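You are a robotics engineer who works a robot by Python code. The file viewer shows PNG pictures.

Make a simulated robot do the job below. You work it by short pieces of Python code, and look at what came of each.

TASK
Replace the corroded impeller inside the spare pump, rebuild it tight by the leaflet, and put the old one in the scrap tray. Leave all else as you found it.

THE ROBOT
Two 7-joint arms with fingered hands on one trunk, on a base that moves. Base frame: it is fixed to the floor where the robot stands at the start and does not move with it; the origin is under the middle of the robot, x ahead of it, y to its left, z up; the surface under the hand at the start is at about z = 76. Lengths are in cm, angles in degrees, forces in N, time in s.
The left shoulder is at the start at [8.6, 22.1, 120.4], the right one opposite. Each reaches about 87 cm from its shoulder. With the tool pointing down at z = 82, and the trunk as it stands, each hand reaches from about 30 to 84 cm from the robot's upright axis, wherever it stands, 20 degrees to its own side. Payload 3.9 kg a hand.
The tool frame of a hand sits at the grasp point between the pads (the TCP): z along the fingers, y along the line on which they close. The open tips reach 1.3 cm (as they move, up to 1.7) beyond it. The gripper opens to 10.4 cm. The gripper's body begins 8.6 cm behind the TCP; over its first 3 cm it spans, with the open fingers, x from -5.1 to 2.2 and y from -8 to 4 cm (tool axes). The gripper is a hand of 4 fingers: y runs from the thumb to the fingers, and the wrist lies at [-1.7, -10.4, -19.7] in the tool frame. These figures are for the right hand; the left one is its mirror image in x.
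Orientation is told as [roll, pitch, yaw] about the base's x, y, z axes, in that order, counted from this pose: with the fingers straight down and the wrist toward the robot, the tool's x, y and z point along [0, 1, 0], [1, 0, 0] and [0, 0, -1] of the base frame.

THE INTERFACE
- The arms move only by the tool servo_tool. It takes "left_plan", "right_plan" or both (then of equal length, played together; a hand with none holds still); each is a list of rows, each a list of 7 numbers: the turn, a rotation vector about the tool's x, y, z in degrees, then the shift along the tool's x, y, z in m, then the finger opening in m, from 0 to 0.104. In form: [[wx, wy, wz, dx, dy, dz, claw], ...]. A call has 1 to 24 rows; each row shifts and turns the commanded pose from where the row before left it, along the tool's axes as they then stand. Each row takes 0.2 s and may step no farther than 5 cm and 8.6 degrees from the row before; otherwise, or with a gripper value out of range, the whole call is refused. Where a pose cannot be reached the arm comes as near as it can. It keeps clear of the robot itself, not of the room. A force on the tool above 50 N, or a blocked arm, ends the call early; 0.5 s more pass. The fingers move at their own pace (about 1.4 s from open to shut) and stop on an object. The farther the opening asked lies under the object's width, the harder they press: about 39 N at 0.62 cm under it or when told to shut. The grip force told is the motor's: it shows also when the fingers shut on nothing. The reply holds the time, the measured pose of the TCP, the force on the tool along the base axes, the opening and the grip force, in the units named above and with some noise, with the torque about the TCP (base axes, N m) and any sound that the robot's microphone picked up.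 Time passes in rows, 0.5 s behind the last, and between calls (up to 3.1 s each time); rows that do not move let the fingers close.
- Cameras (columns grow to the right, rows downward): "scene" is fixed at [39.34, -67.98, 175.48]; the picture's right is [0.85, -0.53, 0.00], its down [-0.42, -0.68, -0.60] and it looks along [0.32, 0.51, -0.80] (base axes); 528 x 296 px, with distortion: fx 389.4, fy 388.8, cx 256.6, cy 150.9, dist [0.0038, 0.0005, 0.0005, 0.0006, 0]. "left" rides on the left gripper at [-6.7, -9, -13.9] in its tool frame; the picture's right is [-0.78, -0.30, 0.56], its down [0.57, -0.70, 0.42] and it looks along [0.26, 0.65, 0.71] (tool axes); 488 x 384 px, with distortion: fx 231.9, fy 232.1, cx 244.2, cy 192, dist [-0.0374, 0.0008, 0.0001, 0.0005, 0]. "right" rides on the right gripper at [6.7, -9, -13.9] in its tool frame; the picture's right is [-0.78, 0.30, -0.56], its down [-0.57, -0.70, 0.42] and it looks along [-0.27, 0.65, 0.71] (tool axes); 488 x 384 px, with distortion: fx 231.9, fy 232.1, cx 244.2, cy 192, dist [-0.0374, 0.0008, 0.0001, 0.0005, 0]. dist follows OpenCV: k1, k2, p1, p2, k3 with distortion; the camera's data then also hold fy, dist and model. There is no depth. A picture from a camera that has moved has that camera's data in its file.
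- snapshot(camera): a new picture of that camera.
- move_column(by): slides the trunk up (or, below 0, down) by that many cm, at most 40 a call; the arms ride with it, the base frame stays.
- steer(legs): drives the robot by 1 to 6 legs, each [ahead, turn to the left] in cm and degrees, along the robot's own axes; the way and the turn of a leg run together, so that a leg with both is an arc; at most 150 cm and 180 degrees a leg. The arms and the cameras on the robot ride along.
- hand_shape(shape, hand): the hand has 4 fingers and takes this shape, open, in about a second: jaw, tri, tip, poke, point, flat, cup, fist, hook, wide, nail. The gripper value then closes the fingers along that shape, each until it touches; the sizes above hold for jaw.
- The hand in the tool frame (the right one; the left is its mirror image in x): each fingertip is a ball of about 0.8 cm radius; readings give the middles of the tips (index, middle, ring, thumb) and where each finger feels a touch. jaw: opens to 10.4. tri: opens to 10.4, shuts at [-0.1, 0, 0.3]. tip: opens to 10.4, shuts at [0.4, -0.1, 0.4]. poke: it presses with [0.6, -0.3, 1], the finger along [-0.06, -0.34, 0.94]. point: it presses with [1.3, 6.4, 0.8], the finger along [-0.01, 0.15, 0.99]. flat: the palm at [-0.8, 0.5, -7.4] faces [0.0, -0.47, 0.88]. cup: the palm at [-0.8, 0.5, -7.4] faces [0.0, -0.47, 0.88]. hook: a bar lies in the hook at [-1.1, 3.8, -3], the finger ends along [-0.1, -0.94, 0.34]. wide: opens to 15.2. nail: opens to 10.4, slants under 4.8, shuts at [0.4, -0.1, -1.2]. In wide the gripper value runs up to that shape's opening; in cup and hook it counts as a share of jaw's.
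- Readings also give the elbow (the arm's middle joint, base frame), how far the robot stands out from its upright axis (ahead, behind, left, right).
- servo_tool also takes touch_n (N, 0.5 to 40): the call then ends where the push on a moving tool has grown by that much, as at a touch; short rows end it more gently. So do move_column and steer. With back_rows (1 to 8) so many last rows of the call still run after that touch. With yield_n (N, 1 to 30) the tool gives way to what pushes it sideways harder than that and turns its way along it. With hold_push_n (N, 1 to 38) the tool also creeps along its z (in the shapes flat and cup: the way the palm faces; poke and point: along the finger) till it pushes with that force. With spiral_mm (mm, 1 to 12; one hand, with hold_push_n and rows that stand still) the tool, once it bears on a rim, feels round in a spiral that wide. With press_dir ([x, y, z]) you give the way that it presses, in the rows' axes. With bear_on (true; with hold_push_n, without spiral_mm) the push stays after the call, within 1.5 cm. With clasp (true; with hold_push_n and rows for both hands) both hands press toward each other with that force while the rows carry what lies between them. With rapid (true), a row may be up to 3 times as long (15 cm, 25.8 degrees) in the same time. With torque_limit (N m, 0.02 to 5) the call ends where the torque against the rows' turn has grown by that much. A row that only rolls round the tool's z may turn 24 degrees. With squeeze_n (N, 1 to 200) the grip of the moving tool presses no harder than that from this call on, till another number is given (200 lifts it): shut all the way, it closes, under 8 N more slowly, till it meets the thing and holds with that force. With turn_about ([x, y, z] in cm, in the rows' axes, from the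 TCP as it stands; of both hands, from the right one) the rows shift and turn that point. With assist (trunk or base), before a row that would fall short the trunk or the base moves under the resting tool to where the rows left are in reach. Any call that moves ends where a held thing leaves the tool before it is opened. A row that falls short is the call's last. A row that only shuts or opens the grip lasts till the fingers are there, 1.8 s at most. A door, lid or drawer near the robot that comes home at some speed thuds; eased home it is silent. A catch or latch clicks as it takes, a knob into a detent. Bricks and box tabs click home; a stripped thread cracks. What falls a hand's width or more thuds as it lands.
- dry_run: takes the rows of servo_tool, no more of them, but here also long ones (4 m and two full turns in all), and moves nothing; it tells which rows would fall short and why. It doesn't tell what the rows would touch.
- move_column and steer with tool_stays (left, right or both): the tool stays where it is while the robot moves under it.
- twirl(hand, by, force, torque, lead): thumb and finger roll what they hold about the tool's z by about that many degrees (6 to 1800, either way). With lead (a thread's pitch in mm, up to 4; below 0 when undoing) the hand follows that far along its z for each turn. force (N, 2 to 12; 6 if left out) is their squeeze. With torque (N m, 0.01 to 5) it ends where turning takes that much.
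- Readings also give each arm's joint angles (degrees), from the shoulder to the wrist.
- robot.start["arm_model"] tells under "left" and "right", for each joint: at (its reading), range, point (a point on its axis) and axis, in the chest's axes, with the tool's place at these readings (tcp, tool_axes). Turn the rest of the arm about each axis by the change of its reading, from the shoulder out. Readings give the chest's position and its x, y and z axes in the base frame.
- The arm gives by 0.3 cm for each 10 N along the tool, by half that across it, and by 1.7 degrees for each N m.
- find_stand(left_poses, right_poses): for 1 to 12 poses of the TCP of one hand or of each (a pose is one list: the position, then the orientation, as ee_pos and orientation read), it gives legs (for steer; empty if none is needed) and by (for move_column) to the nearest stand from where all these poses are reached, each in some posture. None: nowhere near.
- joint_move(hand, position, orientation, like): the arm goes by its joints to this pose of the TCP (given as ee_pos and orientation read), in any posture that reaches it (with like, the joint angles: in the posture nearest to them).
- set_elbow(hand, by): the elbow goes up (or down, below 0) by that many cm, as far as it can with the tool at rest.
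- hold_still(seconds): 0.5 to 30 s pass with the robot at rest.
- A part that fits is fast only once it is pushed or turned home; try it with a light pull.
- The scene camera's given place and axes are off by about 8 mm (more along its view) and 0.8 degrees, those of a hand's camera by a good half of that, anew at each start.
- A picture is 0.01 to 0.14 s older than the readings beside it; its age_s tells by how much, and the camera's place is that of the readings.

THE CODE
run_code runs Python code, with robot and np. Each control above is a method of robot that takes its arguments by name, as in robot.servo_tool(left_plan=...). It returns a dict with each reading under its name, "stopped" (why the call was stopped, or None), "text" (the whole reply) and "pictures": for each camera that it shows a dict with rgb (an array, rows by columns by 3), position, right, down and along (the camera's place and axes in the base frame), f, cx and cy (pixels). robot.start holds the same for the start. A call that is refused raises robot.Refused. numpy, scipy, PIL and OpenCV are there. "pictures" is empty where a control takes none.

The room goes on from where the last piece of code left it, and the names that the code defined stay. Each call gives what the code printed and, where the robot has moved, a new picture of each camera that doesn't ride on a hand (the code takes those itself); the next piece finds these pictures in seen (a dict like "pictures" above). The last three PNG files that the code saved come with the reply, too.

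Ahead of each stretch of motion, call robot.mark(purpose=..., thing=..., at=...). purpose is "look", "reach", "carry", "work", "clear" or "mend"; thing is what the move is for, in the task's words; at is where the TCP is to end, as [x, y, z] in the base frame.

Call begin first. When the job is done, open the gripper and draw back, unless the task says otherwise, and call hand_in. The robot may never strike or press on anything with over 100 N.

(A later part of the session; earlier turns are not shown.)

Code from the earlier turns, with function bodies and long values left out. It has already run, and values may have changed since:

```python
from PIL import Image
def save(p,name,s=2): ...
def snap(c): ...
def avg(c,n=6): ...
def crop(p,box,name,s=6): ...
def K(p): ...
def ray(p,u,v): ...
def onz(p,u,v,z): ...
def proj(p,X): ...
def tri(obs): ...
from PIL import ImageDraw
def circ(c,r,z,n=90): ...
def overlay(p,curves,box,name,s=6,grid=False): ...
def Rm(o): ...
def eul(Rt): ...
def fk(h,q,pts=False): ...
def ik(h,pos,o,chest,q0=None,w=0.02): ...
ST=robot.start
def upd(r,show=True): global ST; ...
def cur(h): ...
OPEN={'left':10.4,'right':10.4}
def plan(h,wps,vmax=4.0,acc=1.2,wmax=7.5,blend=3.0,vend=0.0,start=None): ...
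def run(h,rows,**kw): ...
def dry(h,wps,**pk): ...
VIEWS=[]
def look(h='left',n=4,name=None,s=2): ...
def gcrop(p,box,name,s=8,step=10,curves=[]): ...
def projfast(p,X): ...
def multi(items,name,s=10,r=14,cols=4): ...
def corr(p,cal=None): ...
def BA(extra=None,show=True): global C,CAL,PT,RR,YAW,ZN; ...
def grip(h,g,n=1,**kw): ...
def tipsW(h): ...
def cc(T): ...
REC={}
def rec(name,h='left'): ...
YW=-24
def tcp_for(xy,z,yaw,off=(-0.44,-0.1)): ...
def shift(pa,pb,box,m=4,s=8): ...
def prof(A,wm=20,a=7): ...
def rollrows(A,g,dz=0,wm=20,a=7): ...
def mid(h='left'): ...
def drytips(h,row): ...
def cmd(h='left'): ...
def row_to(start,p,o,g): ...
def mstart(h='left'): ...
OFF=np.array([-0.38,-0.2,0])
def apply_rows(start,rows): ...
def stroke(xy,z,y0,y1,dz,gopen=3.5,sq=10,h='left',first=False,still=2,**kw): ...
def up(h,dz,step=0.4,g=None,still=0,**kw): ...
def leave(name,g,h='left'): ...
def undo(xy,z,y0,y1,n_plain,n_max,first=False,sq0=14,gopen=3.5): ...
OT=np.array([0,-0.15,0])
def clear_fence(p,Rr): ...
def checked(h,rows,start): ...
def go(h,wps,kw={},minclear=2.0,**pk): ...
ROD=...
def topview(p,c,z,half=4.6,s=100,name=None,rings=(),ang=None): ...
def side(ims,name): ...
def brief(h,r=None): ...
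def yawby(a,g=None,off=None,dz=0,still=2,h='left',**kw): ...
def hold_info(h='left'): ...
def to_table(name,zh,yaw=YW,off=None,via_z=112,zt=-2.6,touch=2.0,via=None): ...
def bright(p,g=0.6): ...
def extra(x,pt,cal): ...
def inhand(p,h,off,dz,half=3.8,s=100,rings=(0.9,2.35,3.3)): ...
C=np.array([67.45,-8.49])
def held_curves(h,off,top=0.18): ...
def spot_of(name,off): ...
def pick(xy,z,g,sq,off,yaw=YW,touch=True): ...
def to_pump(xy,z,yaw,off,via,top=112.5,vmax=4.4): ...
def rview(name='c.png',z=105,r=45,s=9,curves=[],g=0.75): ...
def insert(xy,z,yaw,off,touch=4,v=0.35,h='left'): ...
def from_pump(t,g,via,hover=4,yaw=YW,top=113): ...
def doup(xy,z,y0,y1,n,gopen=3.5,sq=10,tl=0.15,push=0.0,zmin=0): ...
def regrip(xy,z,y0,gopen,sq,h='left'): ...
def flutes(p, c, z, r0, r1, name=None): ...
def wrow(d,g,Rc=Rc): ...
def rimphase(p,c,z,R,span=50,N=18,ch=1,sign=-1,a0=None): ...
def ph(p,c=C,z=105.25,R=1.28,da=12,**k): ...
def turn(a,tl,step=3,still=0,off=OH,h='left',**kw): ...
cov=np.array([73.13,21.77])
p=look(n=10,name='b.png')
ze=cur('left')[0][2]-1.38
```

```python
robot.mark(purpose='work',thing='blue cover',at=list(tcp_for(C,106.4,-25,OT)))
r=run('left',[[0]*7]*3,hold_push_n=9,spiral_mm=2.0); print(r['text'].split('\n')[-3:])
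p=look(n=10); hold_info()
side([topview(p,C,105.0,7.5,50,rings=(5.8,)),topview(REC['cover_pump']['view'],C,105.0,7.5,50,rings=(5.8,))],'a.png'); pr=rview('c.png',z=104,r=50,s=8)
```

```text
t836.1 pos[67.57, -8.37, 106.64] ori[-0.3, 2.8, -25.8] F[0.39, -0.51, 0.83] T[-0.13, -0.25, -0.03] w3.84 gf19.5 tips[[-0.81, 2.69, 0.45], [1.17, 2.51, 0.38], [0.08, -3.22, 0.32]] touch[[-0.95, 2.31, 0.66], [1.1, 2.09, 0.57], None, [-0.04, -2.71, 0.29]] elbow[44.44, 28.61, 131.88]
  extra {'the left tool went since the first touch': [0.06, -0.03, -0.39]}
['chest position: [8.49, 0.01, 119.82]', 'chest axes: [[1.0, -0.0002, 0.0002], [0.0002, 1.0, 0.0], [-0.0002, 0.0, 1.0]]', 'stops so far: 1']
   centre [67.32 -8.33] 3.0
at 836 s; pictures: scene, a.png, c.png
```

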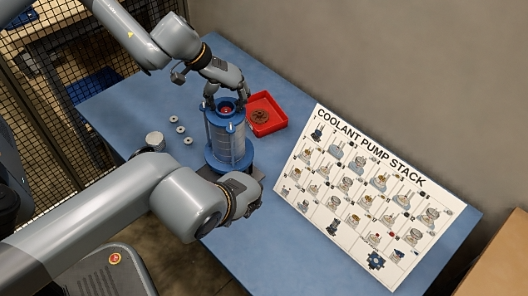

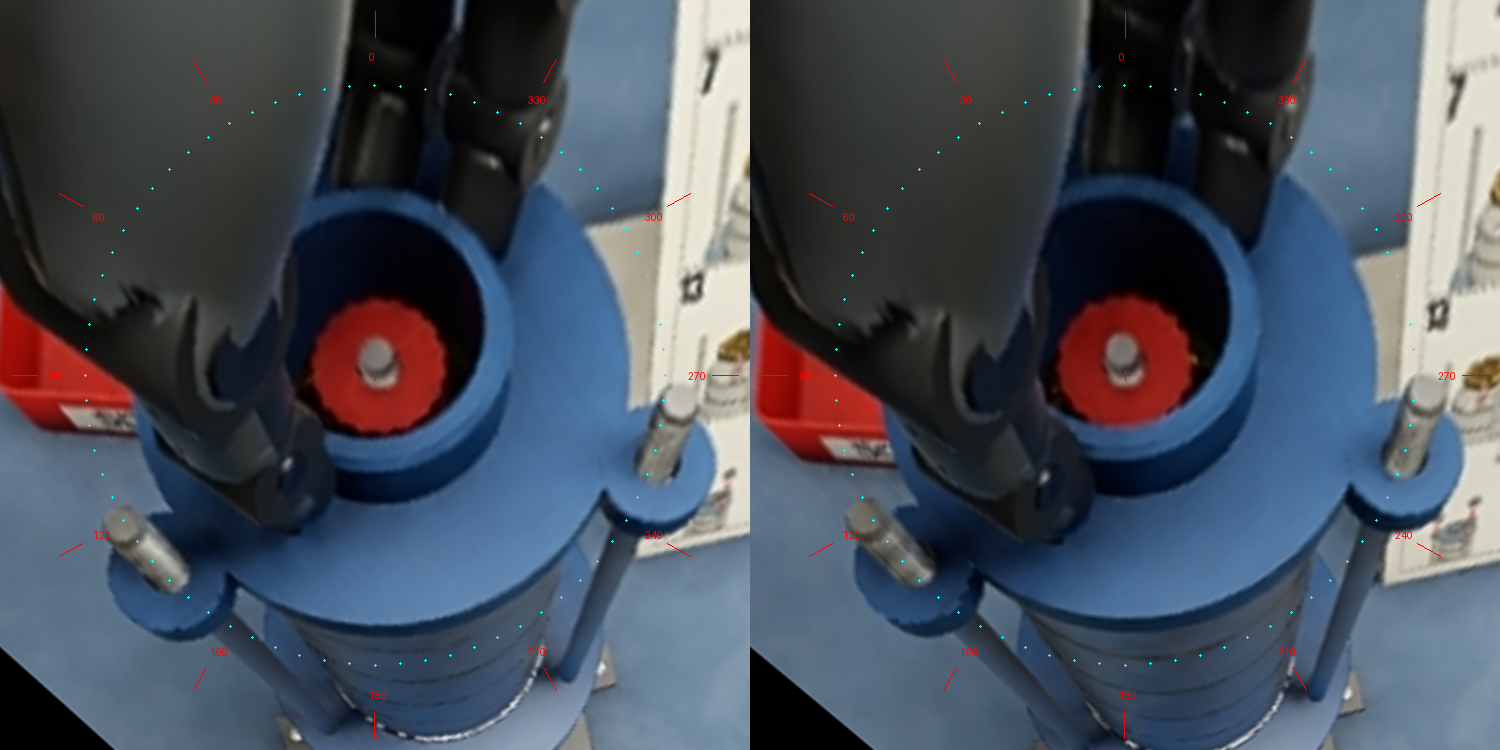

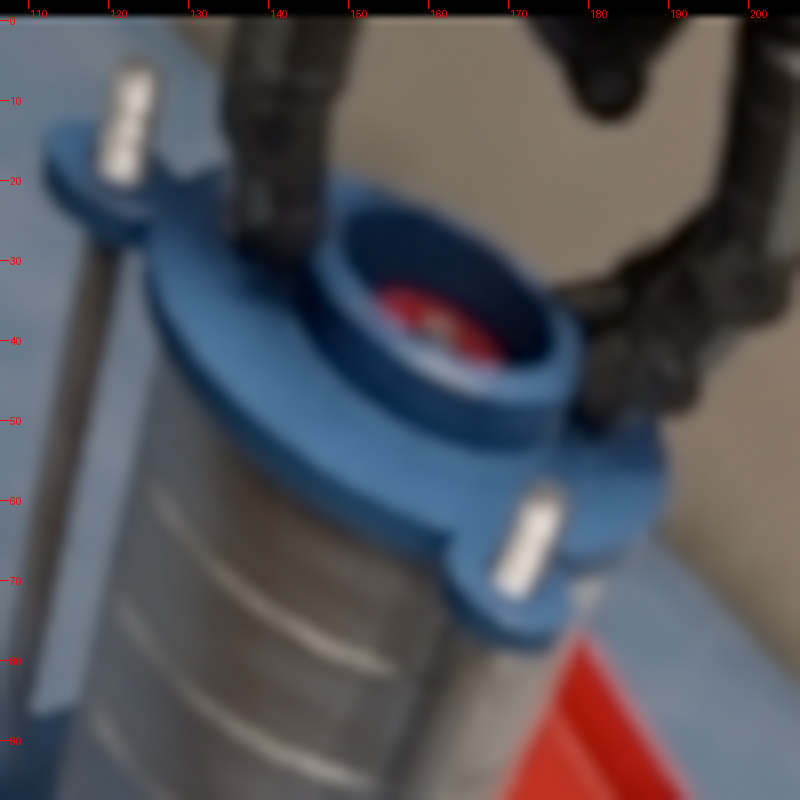

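```python
leave('blue cover',6.2)
t=tcp_for(C,111.7,YW,OT)
go('left',[((t[0],t[1],108.5),(0,0,YW),6.4),(t,None,7.5)],vmax=1.6,acc=0.6,blend=1)
p=look(n=10)
side([topview(p,C,105.0,7.5,60,rings=(5.8,)),topview(VIEWS[32],C,105.0,7.5,60,rings=(5.8,))],'a.png'); pr=rview('c.png',z=104,r=50,s=8)
```

```text
t838.3 pos[67.66, -8.44, 106.64] ori[-0.2, 2.6, -26.0] F[-0.24, 0.15, -0.25] T[-0.02, -0.04, -0.01] w6.18 gf0.0 tips[[-0.95, 3.86, 0.37], [1.06, 3.85, 0.44], [-0.07, -3.96, 0.31]] touch[None, [1.42, 3.78, 1.31], None, None] elbow[44.12, 28.68, 132.02]
 t839.9 pos[67.69, -8.59, 111.63] ori[-0.1, 0.1, -24.1] F[-0.2, -0.1, 0.0] T[0.01, 0.04, -0.01] w7.41 gf0.1 tips[[-1.1, 4.52, 0.42], [1.12, 4.46, 0.38], [0.02, -4.61, 0.25]] touchNone elbow[43.55, 28.91, 133.54]
at 840 s; pictures: scene, a.png, c.png
```

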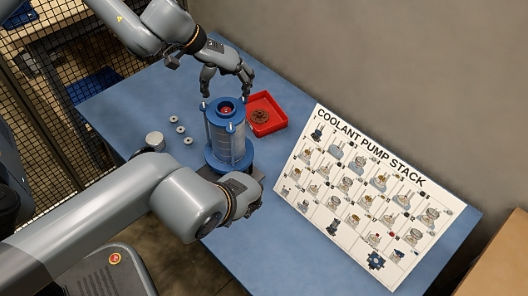

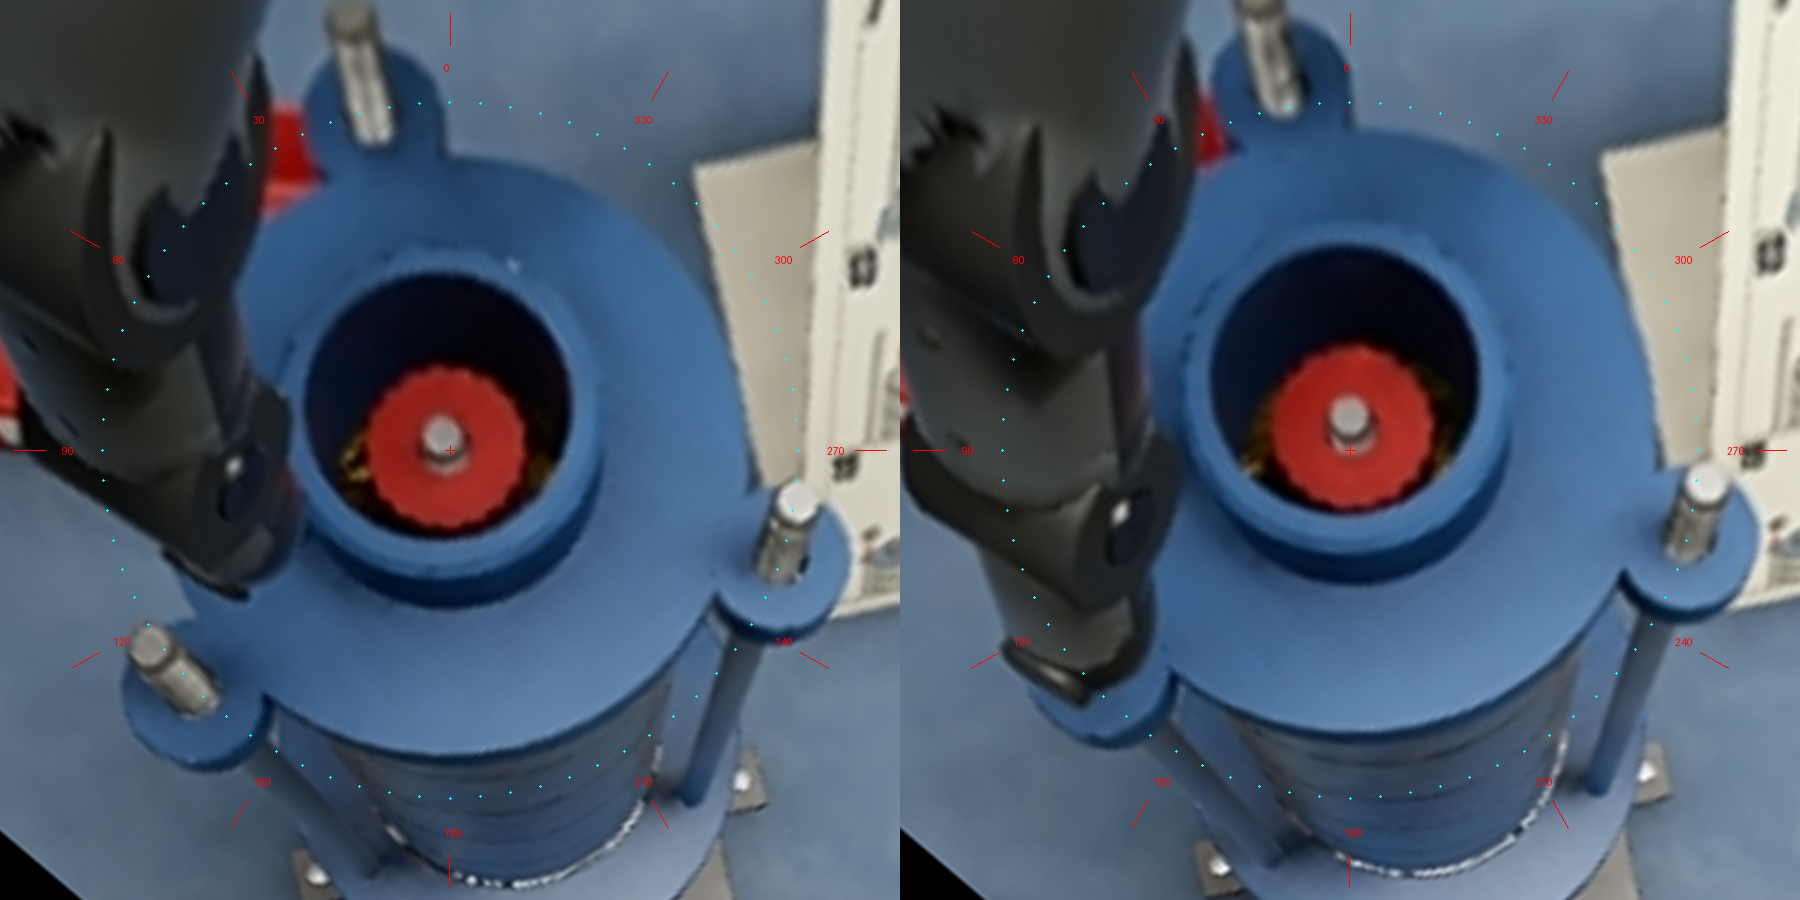

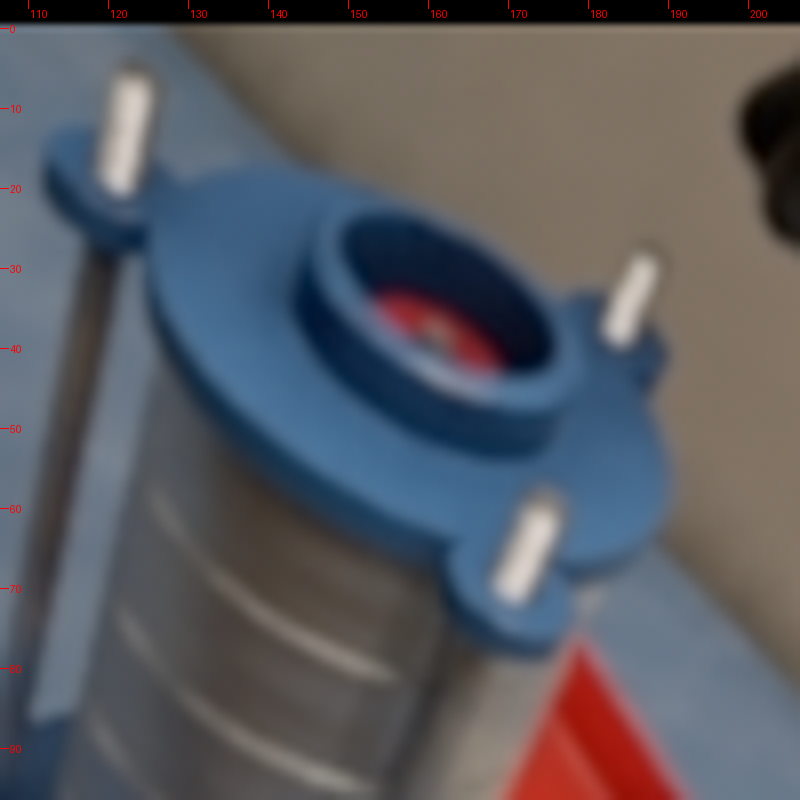

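```python
NS={k:spot_of(k+'_left',OFF) for k in ('far','nr','nl')}; print(NS)
t=tcp_for(NS['far']+[0.1,-0.05],77.45,YW,OFF)
robot.mark(purpose='reach',thing='thumb nut',at=list(t))
upd(robot.hand_shape(shape='tip',hand='left')); OPEN['left']=10.4
go('left',[((65,6,111),(0,0,YW),6),(t+[0,0,14],None,4.3),(t+[0,0,4],None,4.3),(t+[0,0,0.9],None,4.3)],blend=4,vmax=4.2)
p=look(n=8,name='b.png'); side([inhand(p,'left',OFF,cur('left')[0][2]-77.55,3,120,rings=(1.4,))],'a.png'); print(mid())
```

```text
{'far': array([61.9132052 ,  9.98361001]), 'nr': array([61.95273655, 15.45420328]), 'nl': array([61.88319874, 20.94361287])}
 t844.7 pos[62.2, 10.34, 78.37] ori[-0.1, 0.1, -24.1] F[-0.5, 0.1, -0.2] T[0.02, -0.01, 0.01] w4.06 gf0.0 tips[[-0.95, 2.78, 0.37], [0.02, -2.96, 0.33]] touchNone elbow[37.94, 41.9, 116.07]
[61.86226916 10.07478904 78.37101229]
at 845 s; pictures: scene, b.png, a.png
```

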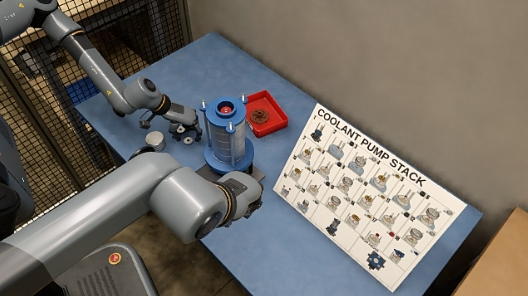

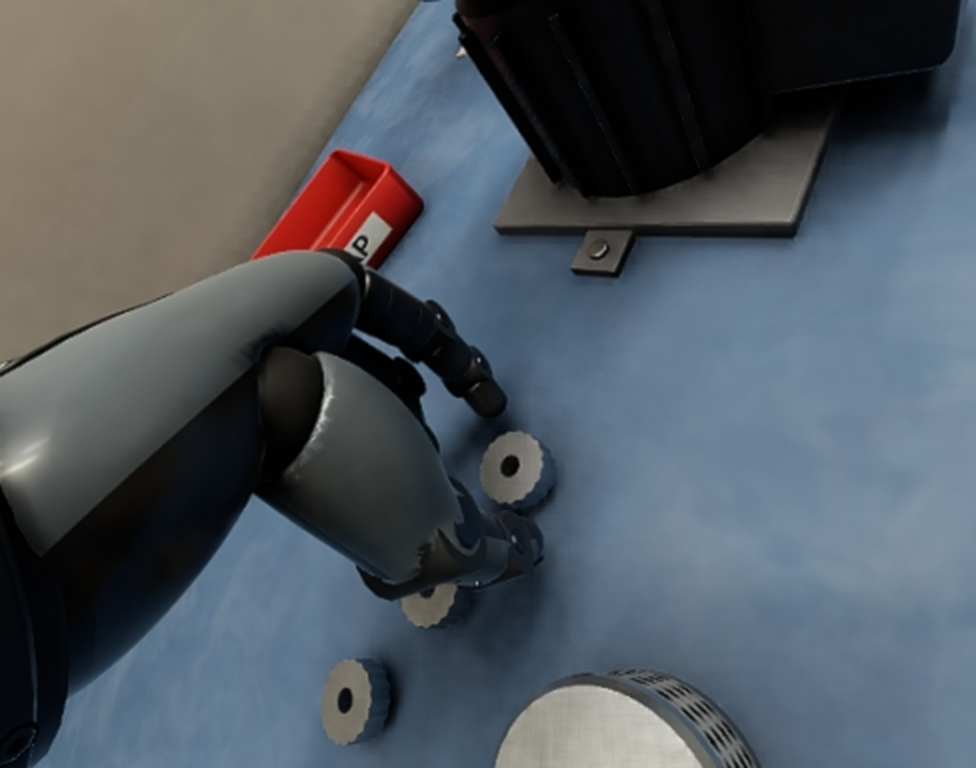

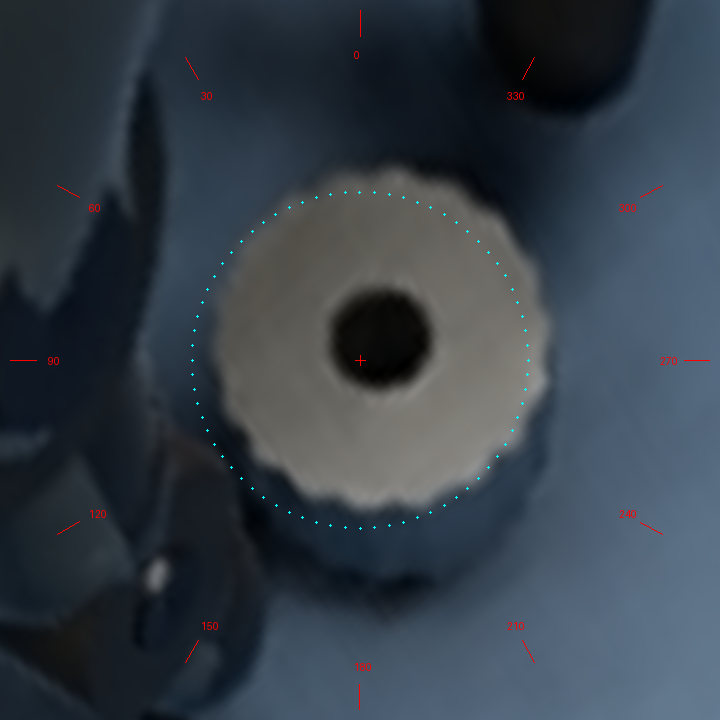

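```python
def pick_nut(dxy,g=4.3,sq=10):
    p0,Rc=cur('left'); dz=p0[2]-77.3
    rows=[wrow([dxy[0]*0.6,dxy[1]*0.6,-(dz-0.3)*0.5],g,Rc),wrow([dxy[0]*0.4,dxy[1]*0.4,-(dz-0.3)*0.5],g,Rc)]+[wrow([0,0,-0.14],g,Rc)]*4
    run('left',rows,touch_n=2.0)
    grip('left',0,3,squeeze_n=sq)
    p=look(n=6); return p
p=pick_nut((0.14,-0.14)); rec('far_pick'); a=inhand(p,'left',OFF,cur('left')[0][2]-77.55,2.5,120,rings=(1.4,))
assert ST['left_grip_width']>1.9
robot.mark(purpose='carry',thing='thumb nut',at=list(tcp_for(ROD['far'],107,12,OFF)))
r=to_pump(ROD['far'],108.9,12,OFF,(66,7,110),top=112.5)
p=look(n=8,name='b.png'); print(mid(),ROD['far'])
side([a,inhand(p,'left',OFF,-0.2,2.5,120,rings=(1.4,)),topview(p,ROD['far'],105.05,2.5,120,rings=(0.33,1.15))],'a.png')
pr=rview('c.png',z=107,r=50,s=8)
```

```text
t846.3 pos[62.31, 10.11, 77.33] ori[-0.2, 0.1, -24.1] F[0.3, 0.2, 0.5] T[-0.02, 0.04, -0.01] w4.11 gf0.2 tips[[-0.95, 2.78, 0.37], [-0.05, -3.1, 0.31]] touchNone elbow[38.03, 41.68, 115.04]
  STOP: stopped in row 6 (left hand): the force on the tool changed by as much as was asked; the commanded pose now li
 t847.4 pos[62.3, 10.14, 77.36] ori[-0.1, 0.2, -24.1] F[-0.53, 0.14, 1.26] T[0.03, 0.01, 0.02] w2.2 gf9.6 tips[[-0.79, 1.83, 0.42], [0.05, -1.97, 0.27]] touch[[-0.68, 1.25, 0.41], None, None, [-0.2, -1.6, 0.65]] elbow[38.03, 41.68, 115.04]
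 t851.3 pos[73.14, -6.99, 108.8] ori[-0.1, 0.1, 12.0] F[-0.8, -0.2, 0.3] T[0.0, 0.01, 0.06] w2.09 gf10.1 tips[[-0.83, 1.69, 0.39], [0.14, -1.94, 0.23]] touch[[-0.74, 1.35, 0.42], None, None, [-0.09, -1.29, 0.31]] elbow[44.65, 22.85, 132.64]
[ 73.02337823  -7.40327756 108.80101229] [73.11437384 -7.25305613]
at 851 s; pictures: scene, b.png, a.png, c.png
```

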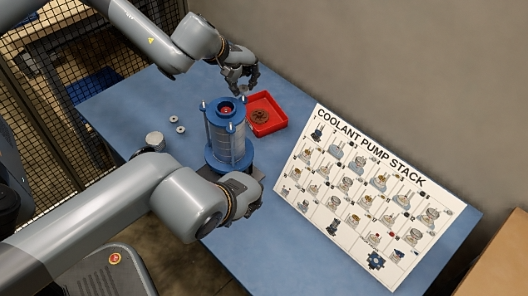

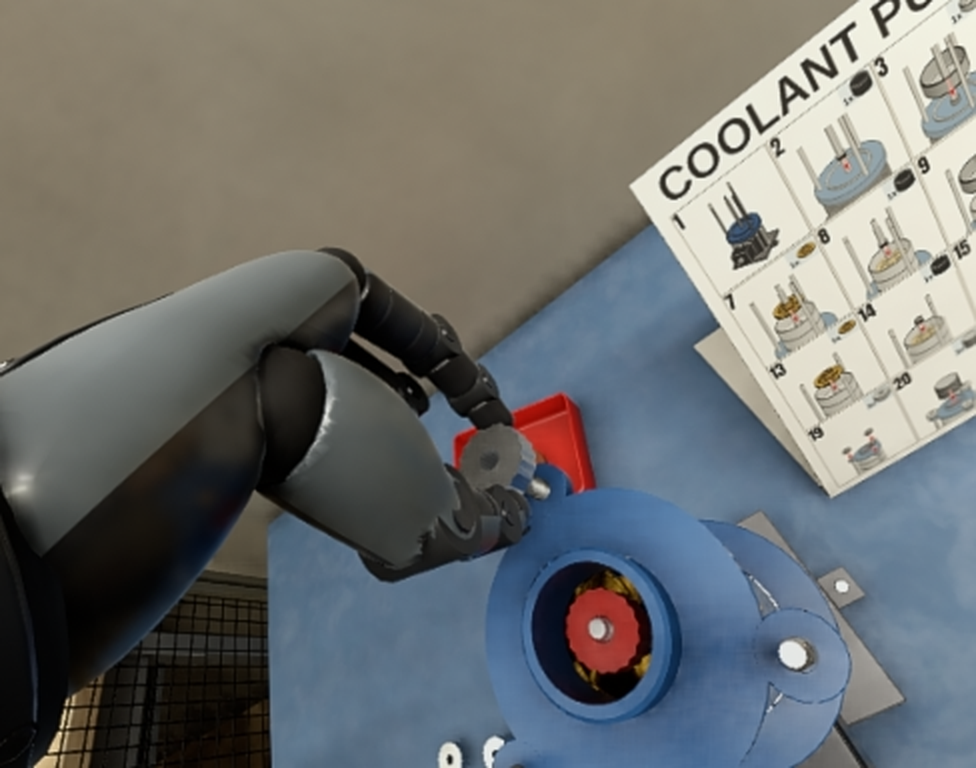

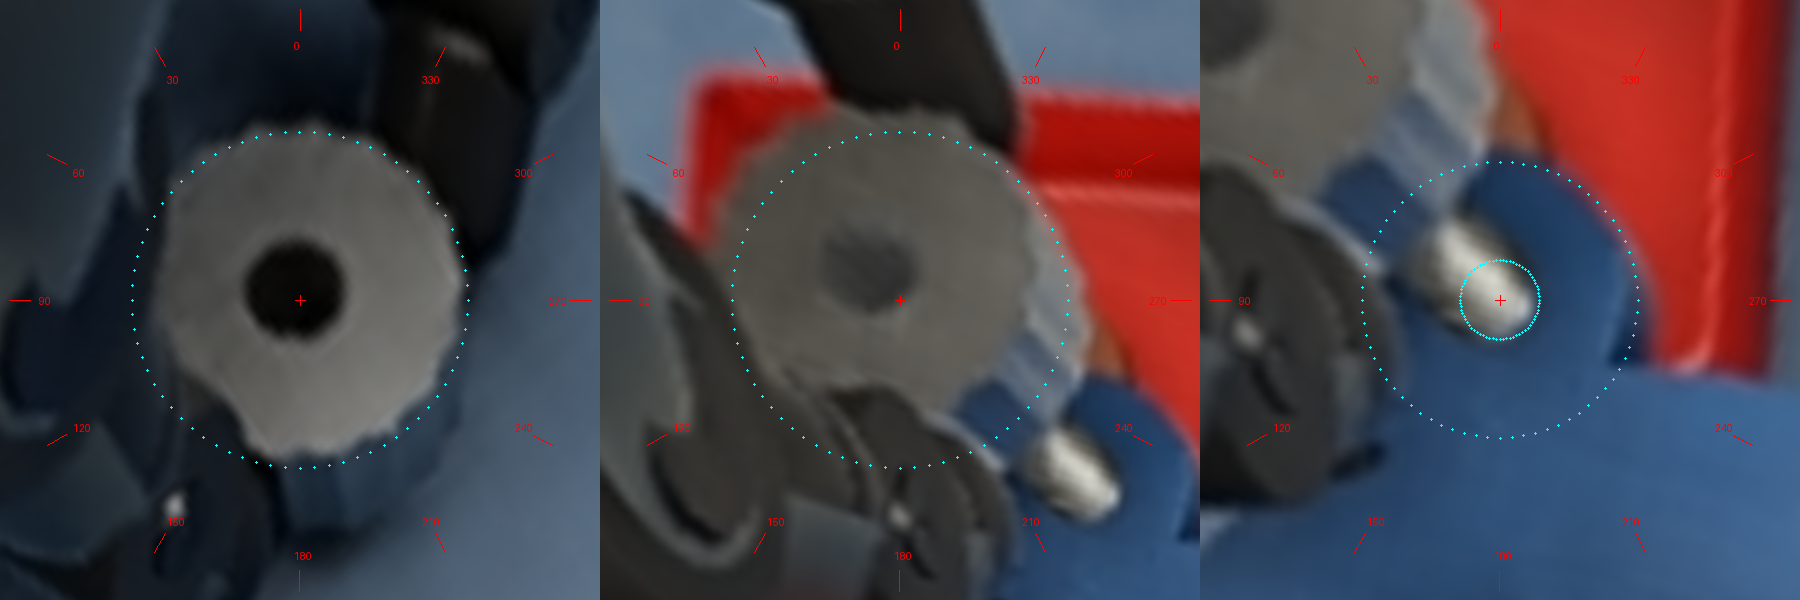

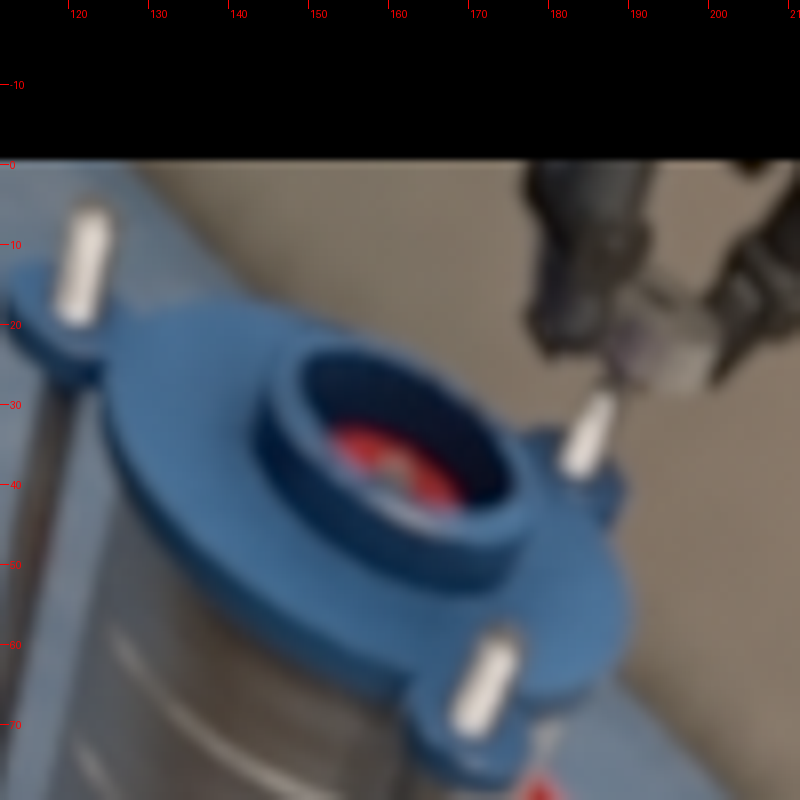

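```python
def nutcurves(c,zt): return [circ(c,1.4,zt),circ(c,1.4,zt-0.8),circ(c,0.43,zt)]
p=look(n=16); zt=cur('left')[0][2]+0.2
pr=avg('right',16)|{'hand':'right'}
u,v=proj(corr(pr),[*ROD['far'],107.8])[0].astype(int)
gcrop(corr(bright(pr,0.7)),(u-20,v-20,u+20,v+20),'c.png',20,curves=nutcurves(ROD['far'],zt)+[circ(ROD['far'],0.33,106.9)])
u,v=proj(corr(p),[*ROD['far'],107.8])[0].astype(int)
gcrop(corr(bright(p,0.8)),(u-40,v-40,u+40,v+40),'b.png',11,curves=nutcurves(ROD['far'],zt)+[circ(ROD['far'],0.33,106.9),circ(ROD['far'],0.43,105.05)])
side([inhand(REC[k]['view'],'left',OFF,-0.2,2.5,100,rings=(1.4,)) for k in ('far_free','far_held')]+[inhand(p,'left',OFF,-0.2,2.5,100,rings=(1.4,))],'a.png')
```

```text
at 851 s; pictures: c.png, b.png, a.png
```

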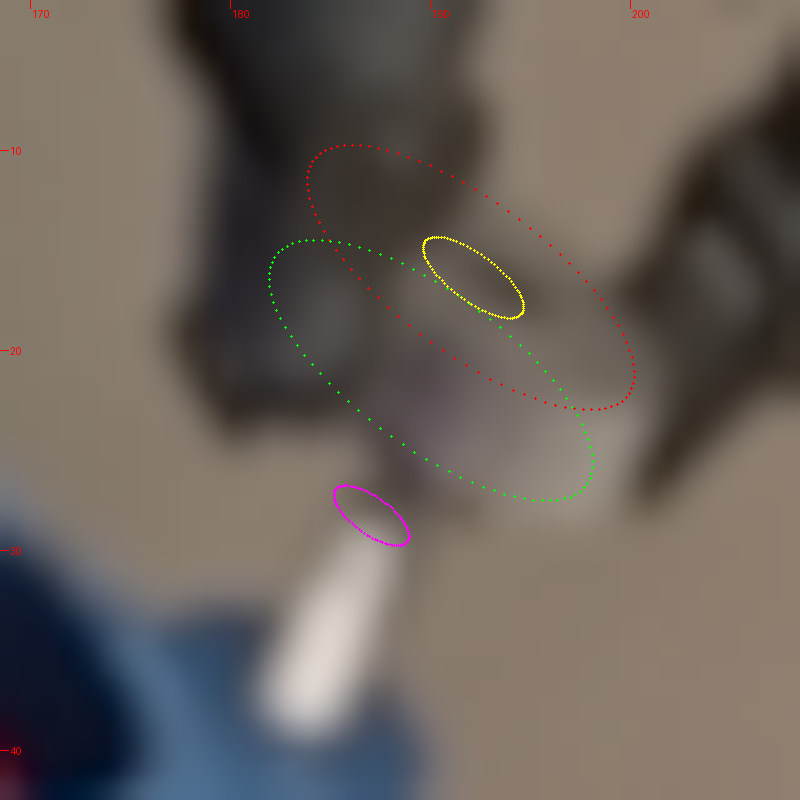

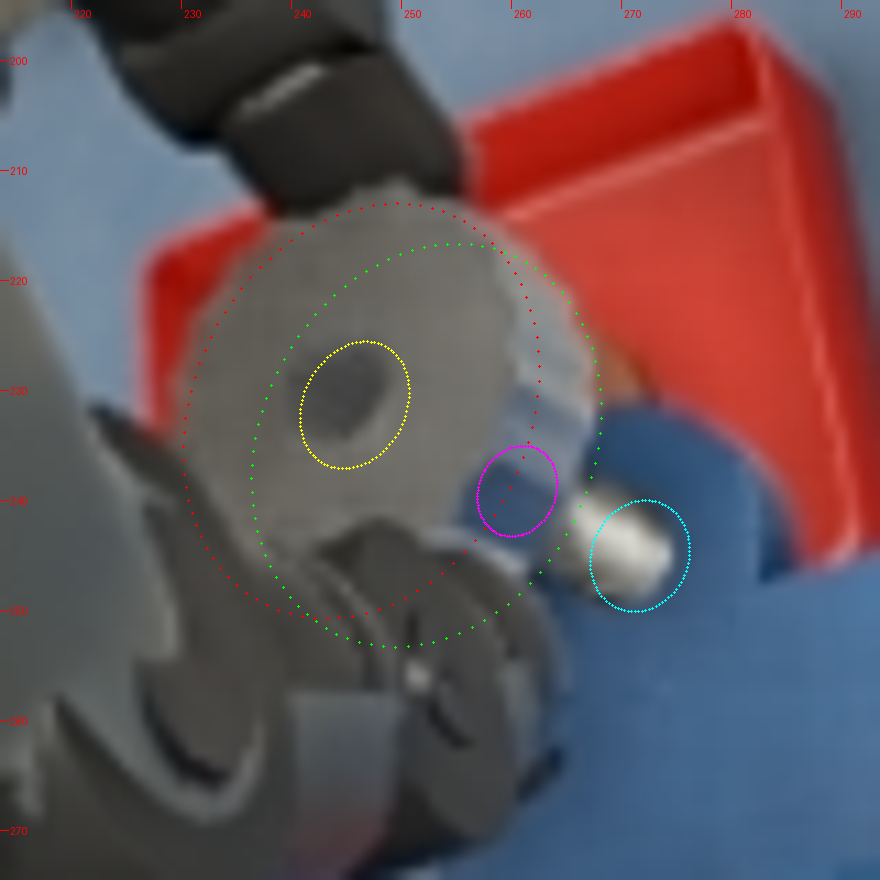

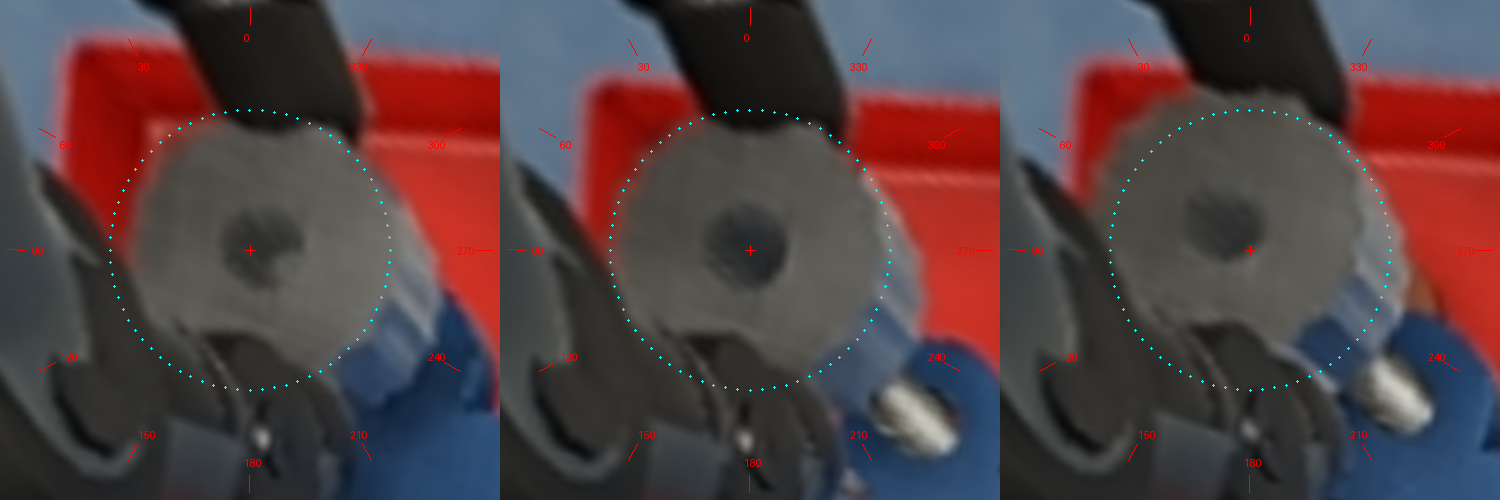

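```python
r=insert(ROD['far']+np.array([-0.07,0.0]),106.5,12,OFF,touch=3,v=0.25)
p=look(n=8); print(mid())
side([inhand(p,'left',OFF,-0.2,2.5,120,rings=(1.4,)),topview(p,ROD['far'],106.9,2.5,120,rings=(0.33,))],'a.png'); pr=rview('c.png',z=107,r=50,s=8)
```

```text
t852.9 pos[73.07, -6.93, 108.3] ori[-0.1, 0.1, 11.9] F[-0.3, 0.2, -0.6] T[0.02, 0.02, 0.02] w2.08 gf9.7 tips[[-0.83, 1.69, 0.39], [0.14, -1.94, 0.23]] touch[[-0.71, 1.34, 0.38], None, None, [-0.08, -1.25, 0.25]] elbow[44.86, 22.89, 132.32]
  STOP: stopped in row 5 (left hand): the force on the tool changed by as much as was asked; the commanded pose now li
[ 72.9526571   -7.34307338 108.30101229]
at 853 s; pictures: scene, a.png, c.png
```

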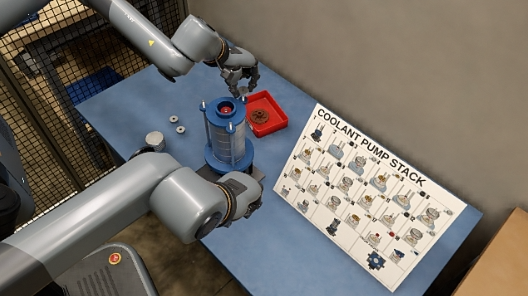

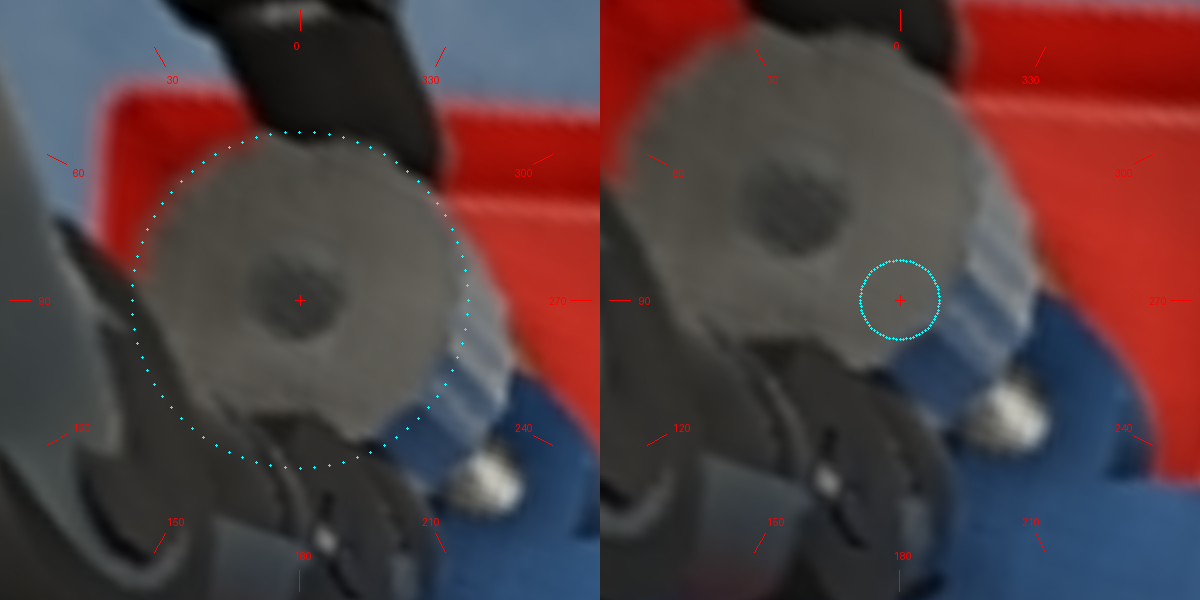

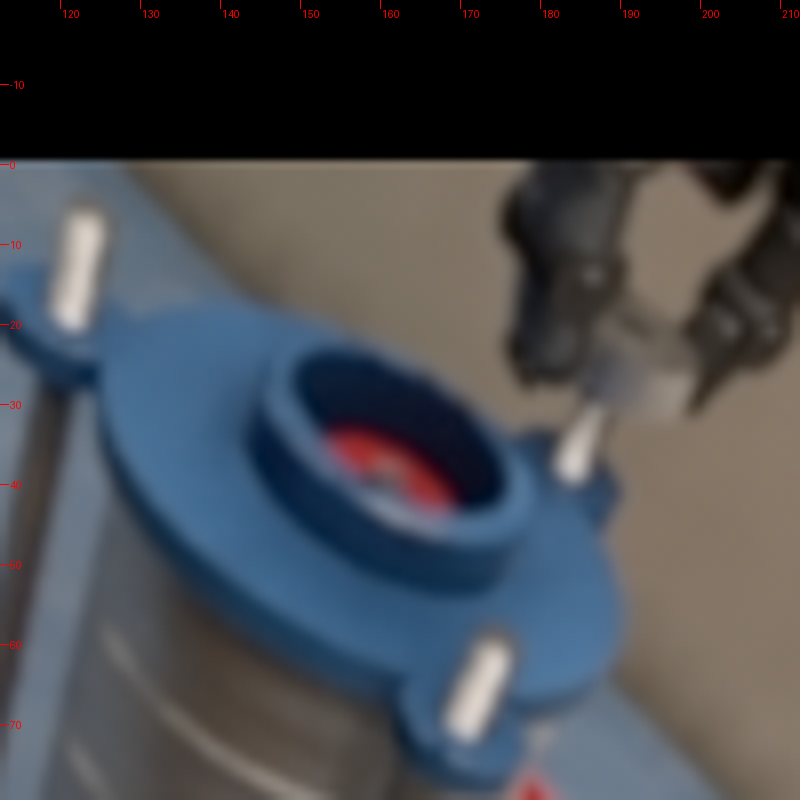

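```python
p=look(n=20); q=VIEWS[-3]
zt=108.45
side([topview(bright(p,0.8),ROD['far'],zt,2.0,150,rings=(1.4,0.43)),topview(bright(p,0.8),ROD['far'],105.05,2.0,150,rings=(0.33,1.15)),topview(bright(p,0.8),C,105.6,2.0,150,rings=(0.33,))],'a.png')
ims=[Image.fromarray(np.clip(x['rgb'],0,255).astype(np.uint8)).crop((215,195,295,275)).resize((640,640),Image.BICUBIC) for x in (q,p)]
side(ims,'b.png')
pr=avg('right',16)|{'hand':'right'}
u,v=proj(corr(pr),[*ROD['far'],107.3])[0].astype(int)
gcrop(corr(bright(pr,0.7)),(u-20,v-20,u+20,v+20),'c.png',20,curves=nutcurves(ROD['far'],zt)+[circ(ROD['far'],0.33,106.9),circ(ROD['far'],0.33,105.05)])
```

```text
at 853 s; pictures: a.png, b.png, c.png
```

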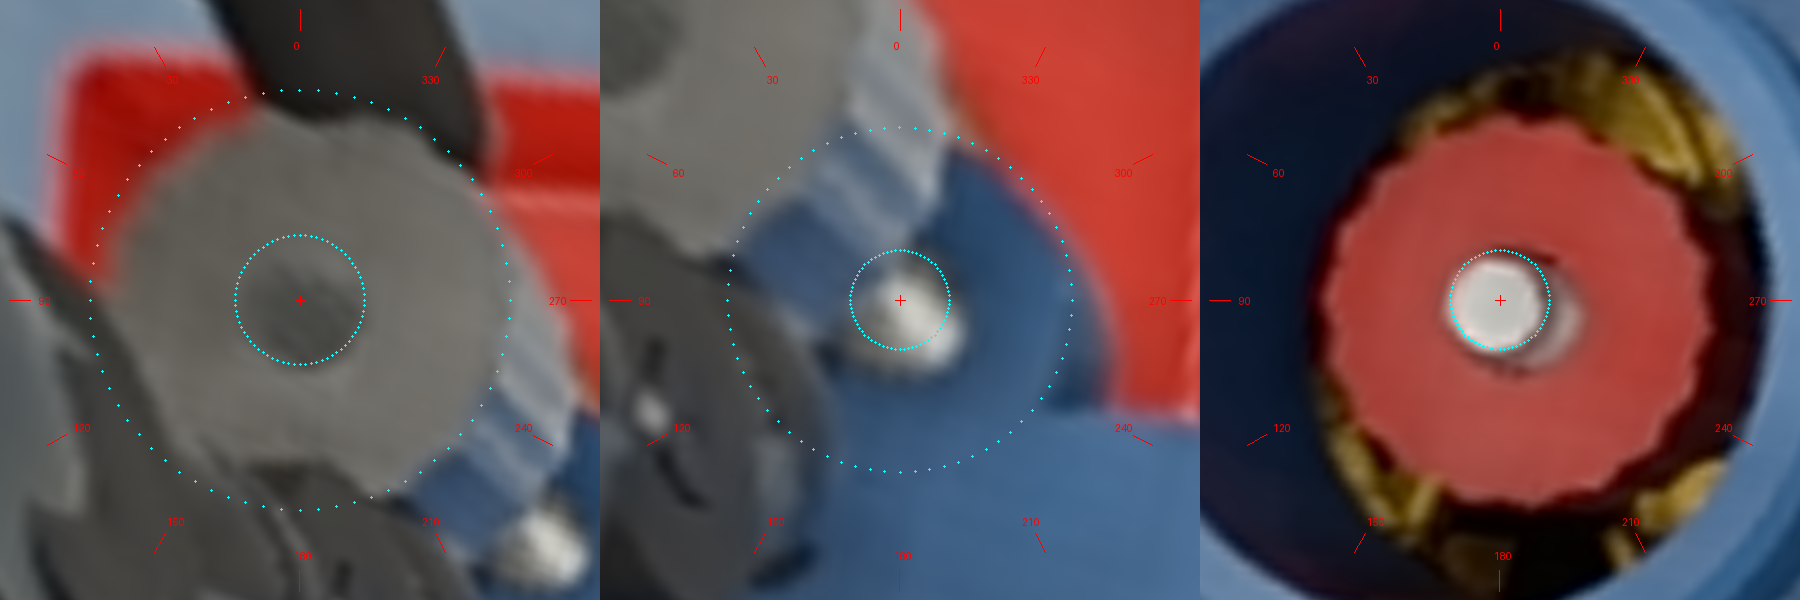

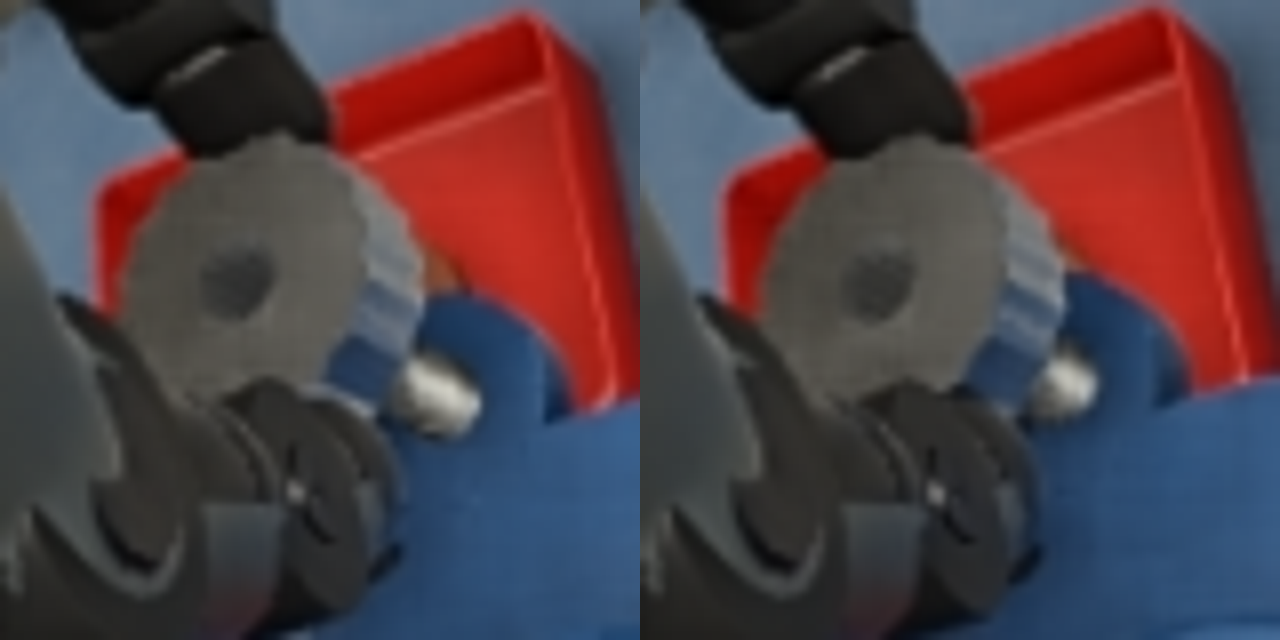

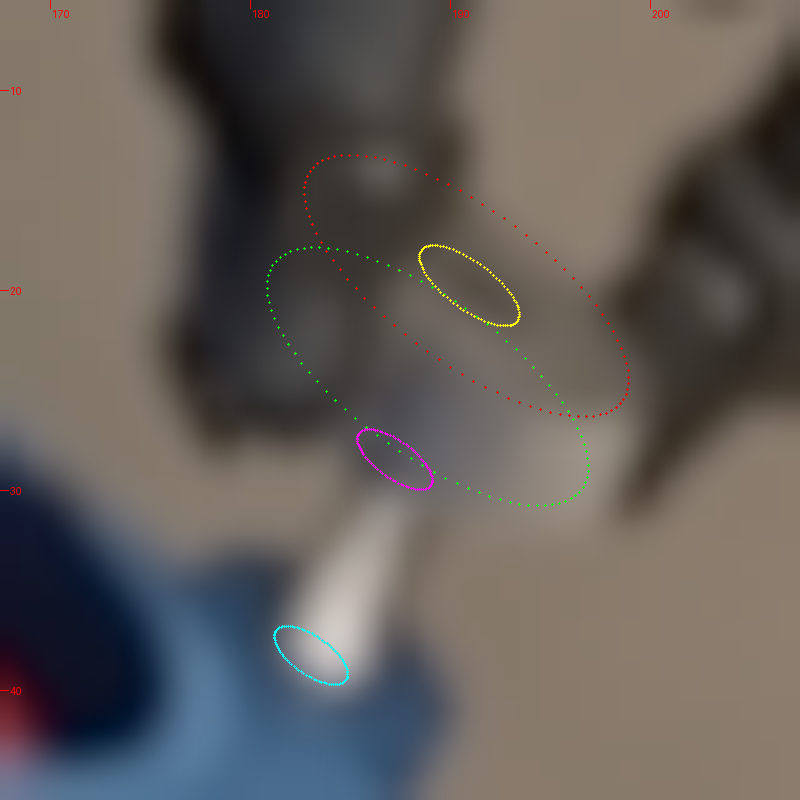

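```python
def raw(x,box=(222,205,276,259),s=11,g=0.8):
    a=255*(np.clip(np.array(x['rgb'],float),0,255)/255)**g
    im=Image.fromarray(a.astype(np.uint8)).crop(box).resize(((box[2]-box[0])*s,(box[3]-box[1])*s),Image.BICUBIC); d=ImageDraw.Draw(im)
    for u in range(box[0],box[2],4):
        for v in range(box[1],box[3],4): d.point([((u-box[0]+.5)*s,(v-box[1]+.5)*s),((u-box[0]+.5)*s+1,(v-box[1]+.5)*s)],fill='yellow')
    return im
side([raw(REC['far_pick']['view'],g=0.6),raw(p),raw(REC['far_free']['view'])],'a.png')
```

```text
at 853 s; pictures: a.png
```

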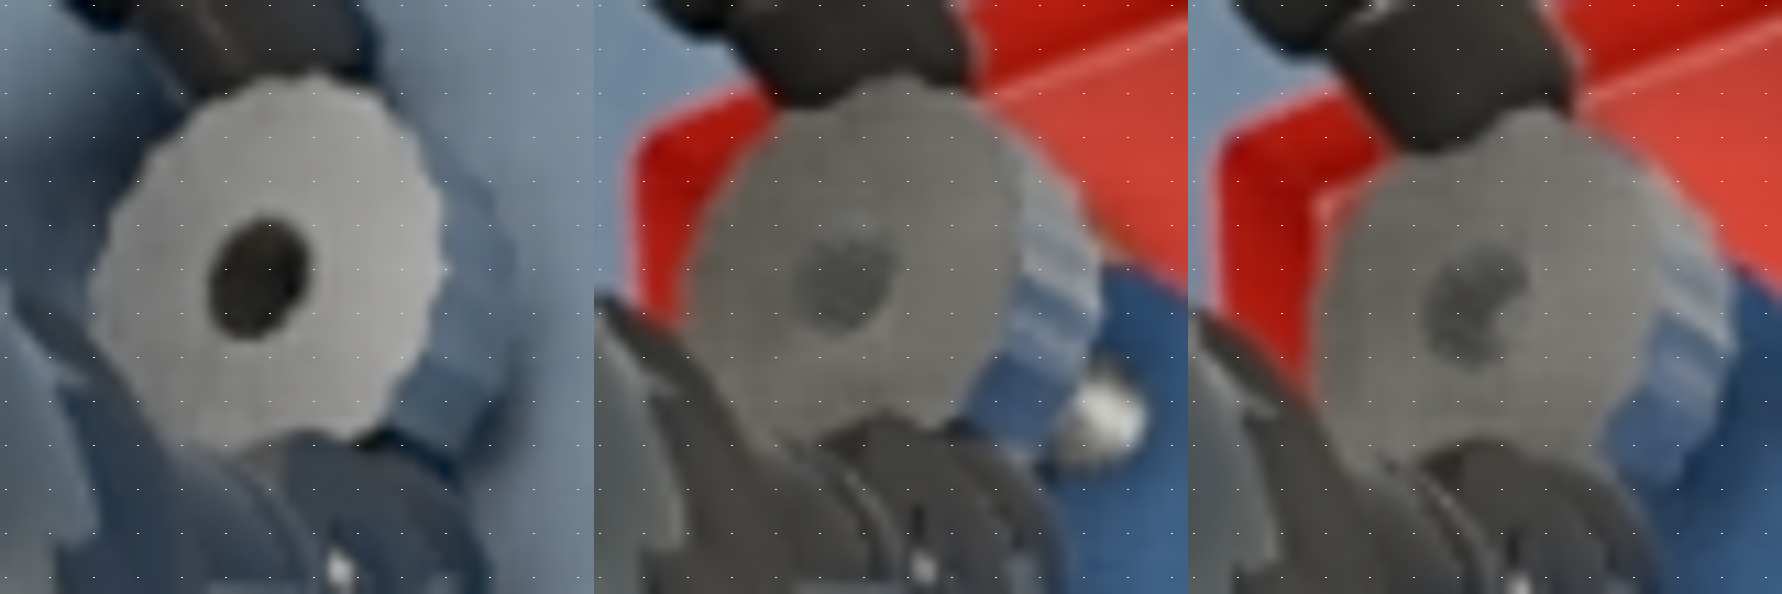

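```python
robot.mark(purpose='work',thing='thumb nut',at=list(tcp_for(ROD['far'],106.95,12,OFF)))
r=run('left',[[0]*7]*3,hold_push_n=4,spiral_mm=2.5,squeeze_n=14)
p=look(n=8); print(mid())
side([raw(p),topview(bright(p,0.8),ROD['far'],106.9,2.0,148,rings=(0.33,))],'a.png'); pr=rview('c.png',z=107,r=50,s=8)
```

```text
t871.2 pos[73.28, -7.09, 106.8] ori[-0.2, 0.0, 12.0] F[-0.21, 0.13, 2.08] T[0.0, 0.05, 0.03] w2.12 gf14.5 tips[[-0.81, 1.59, 0.24], [0.1, -2.03, 0.3]] touch[[-0.72, 1.08, 0.35], None, None, [-0.01, -1.5, 0.35]] elbow[45.39, 23.02, 130.7]
  extra {'the left tool went since the first touch': [0.08, -0.03, -0.11]}
[ 73.16337644  -7.50327616 106.80132645]
at 871 s; pictures: scene, a.png, c.png
```

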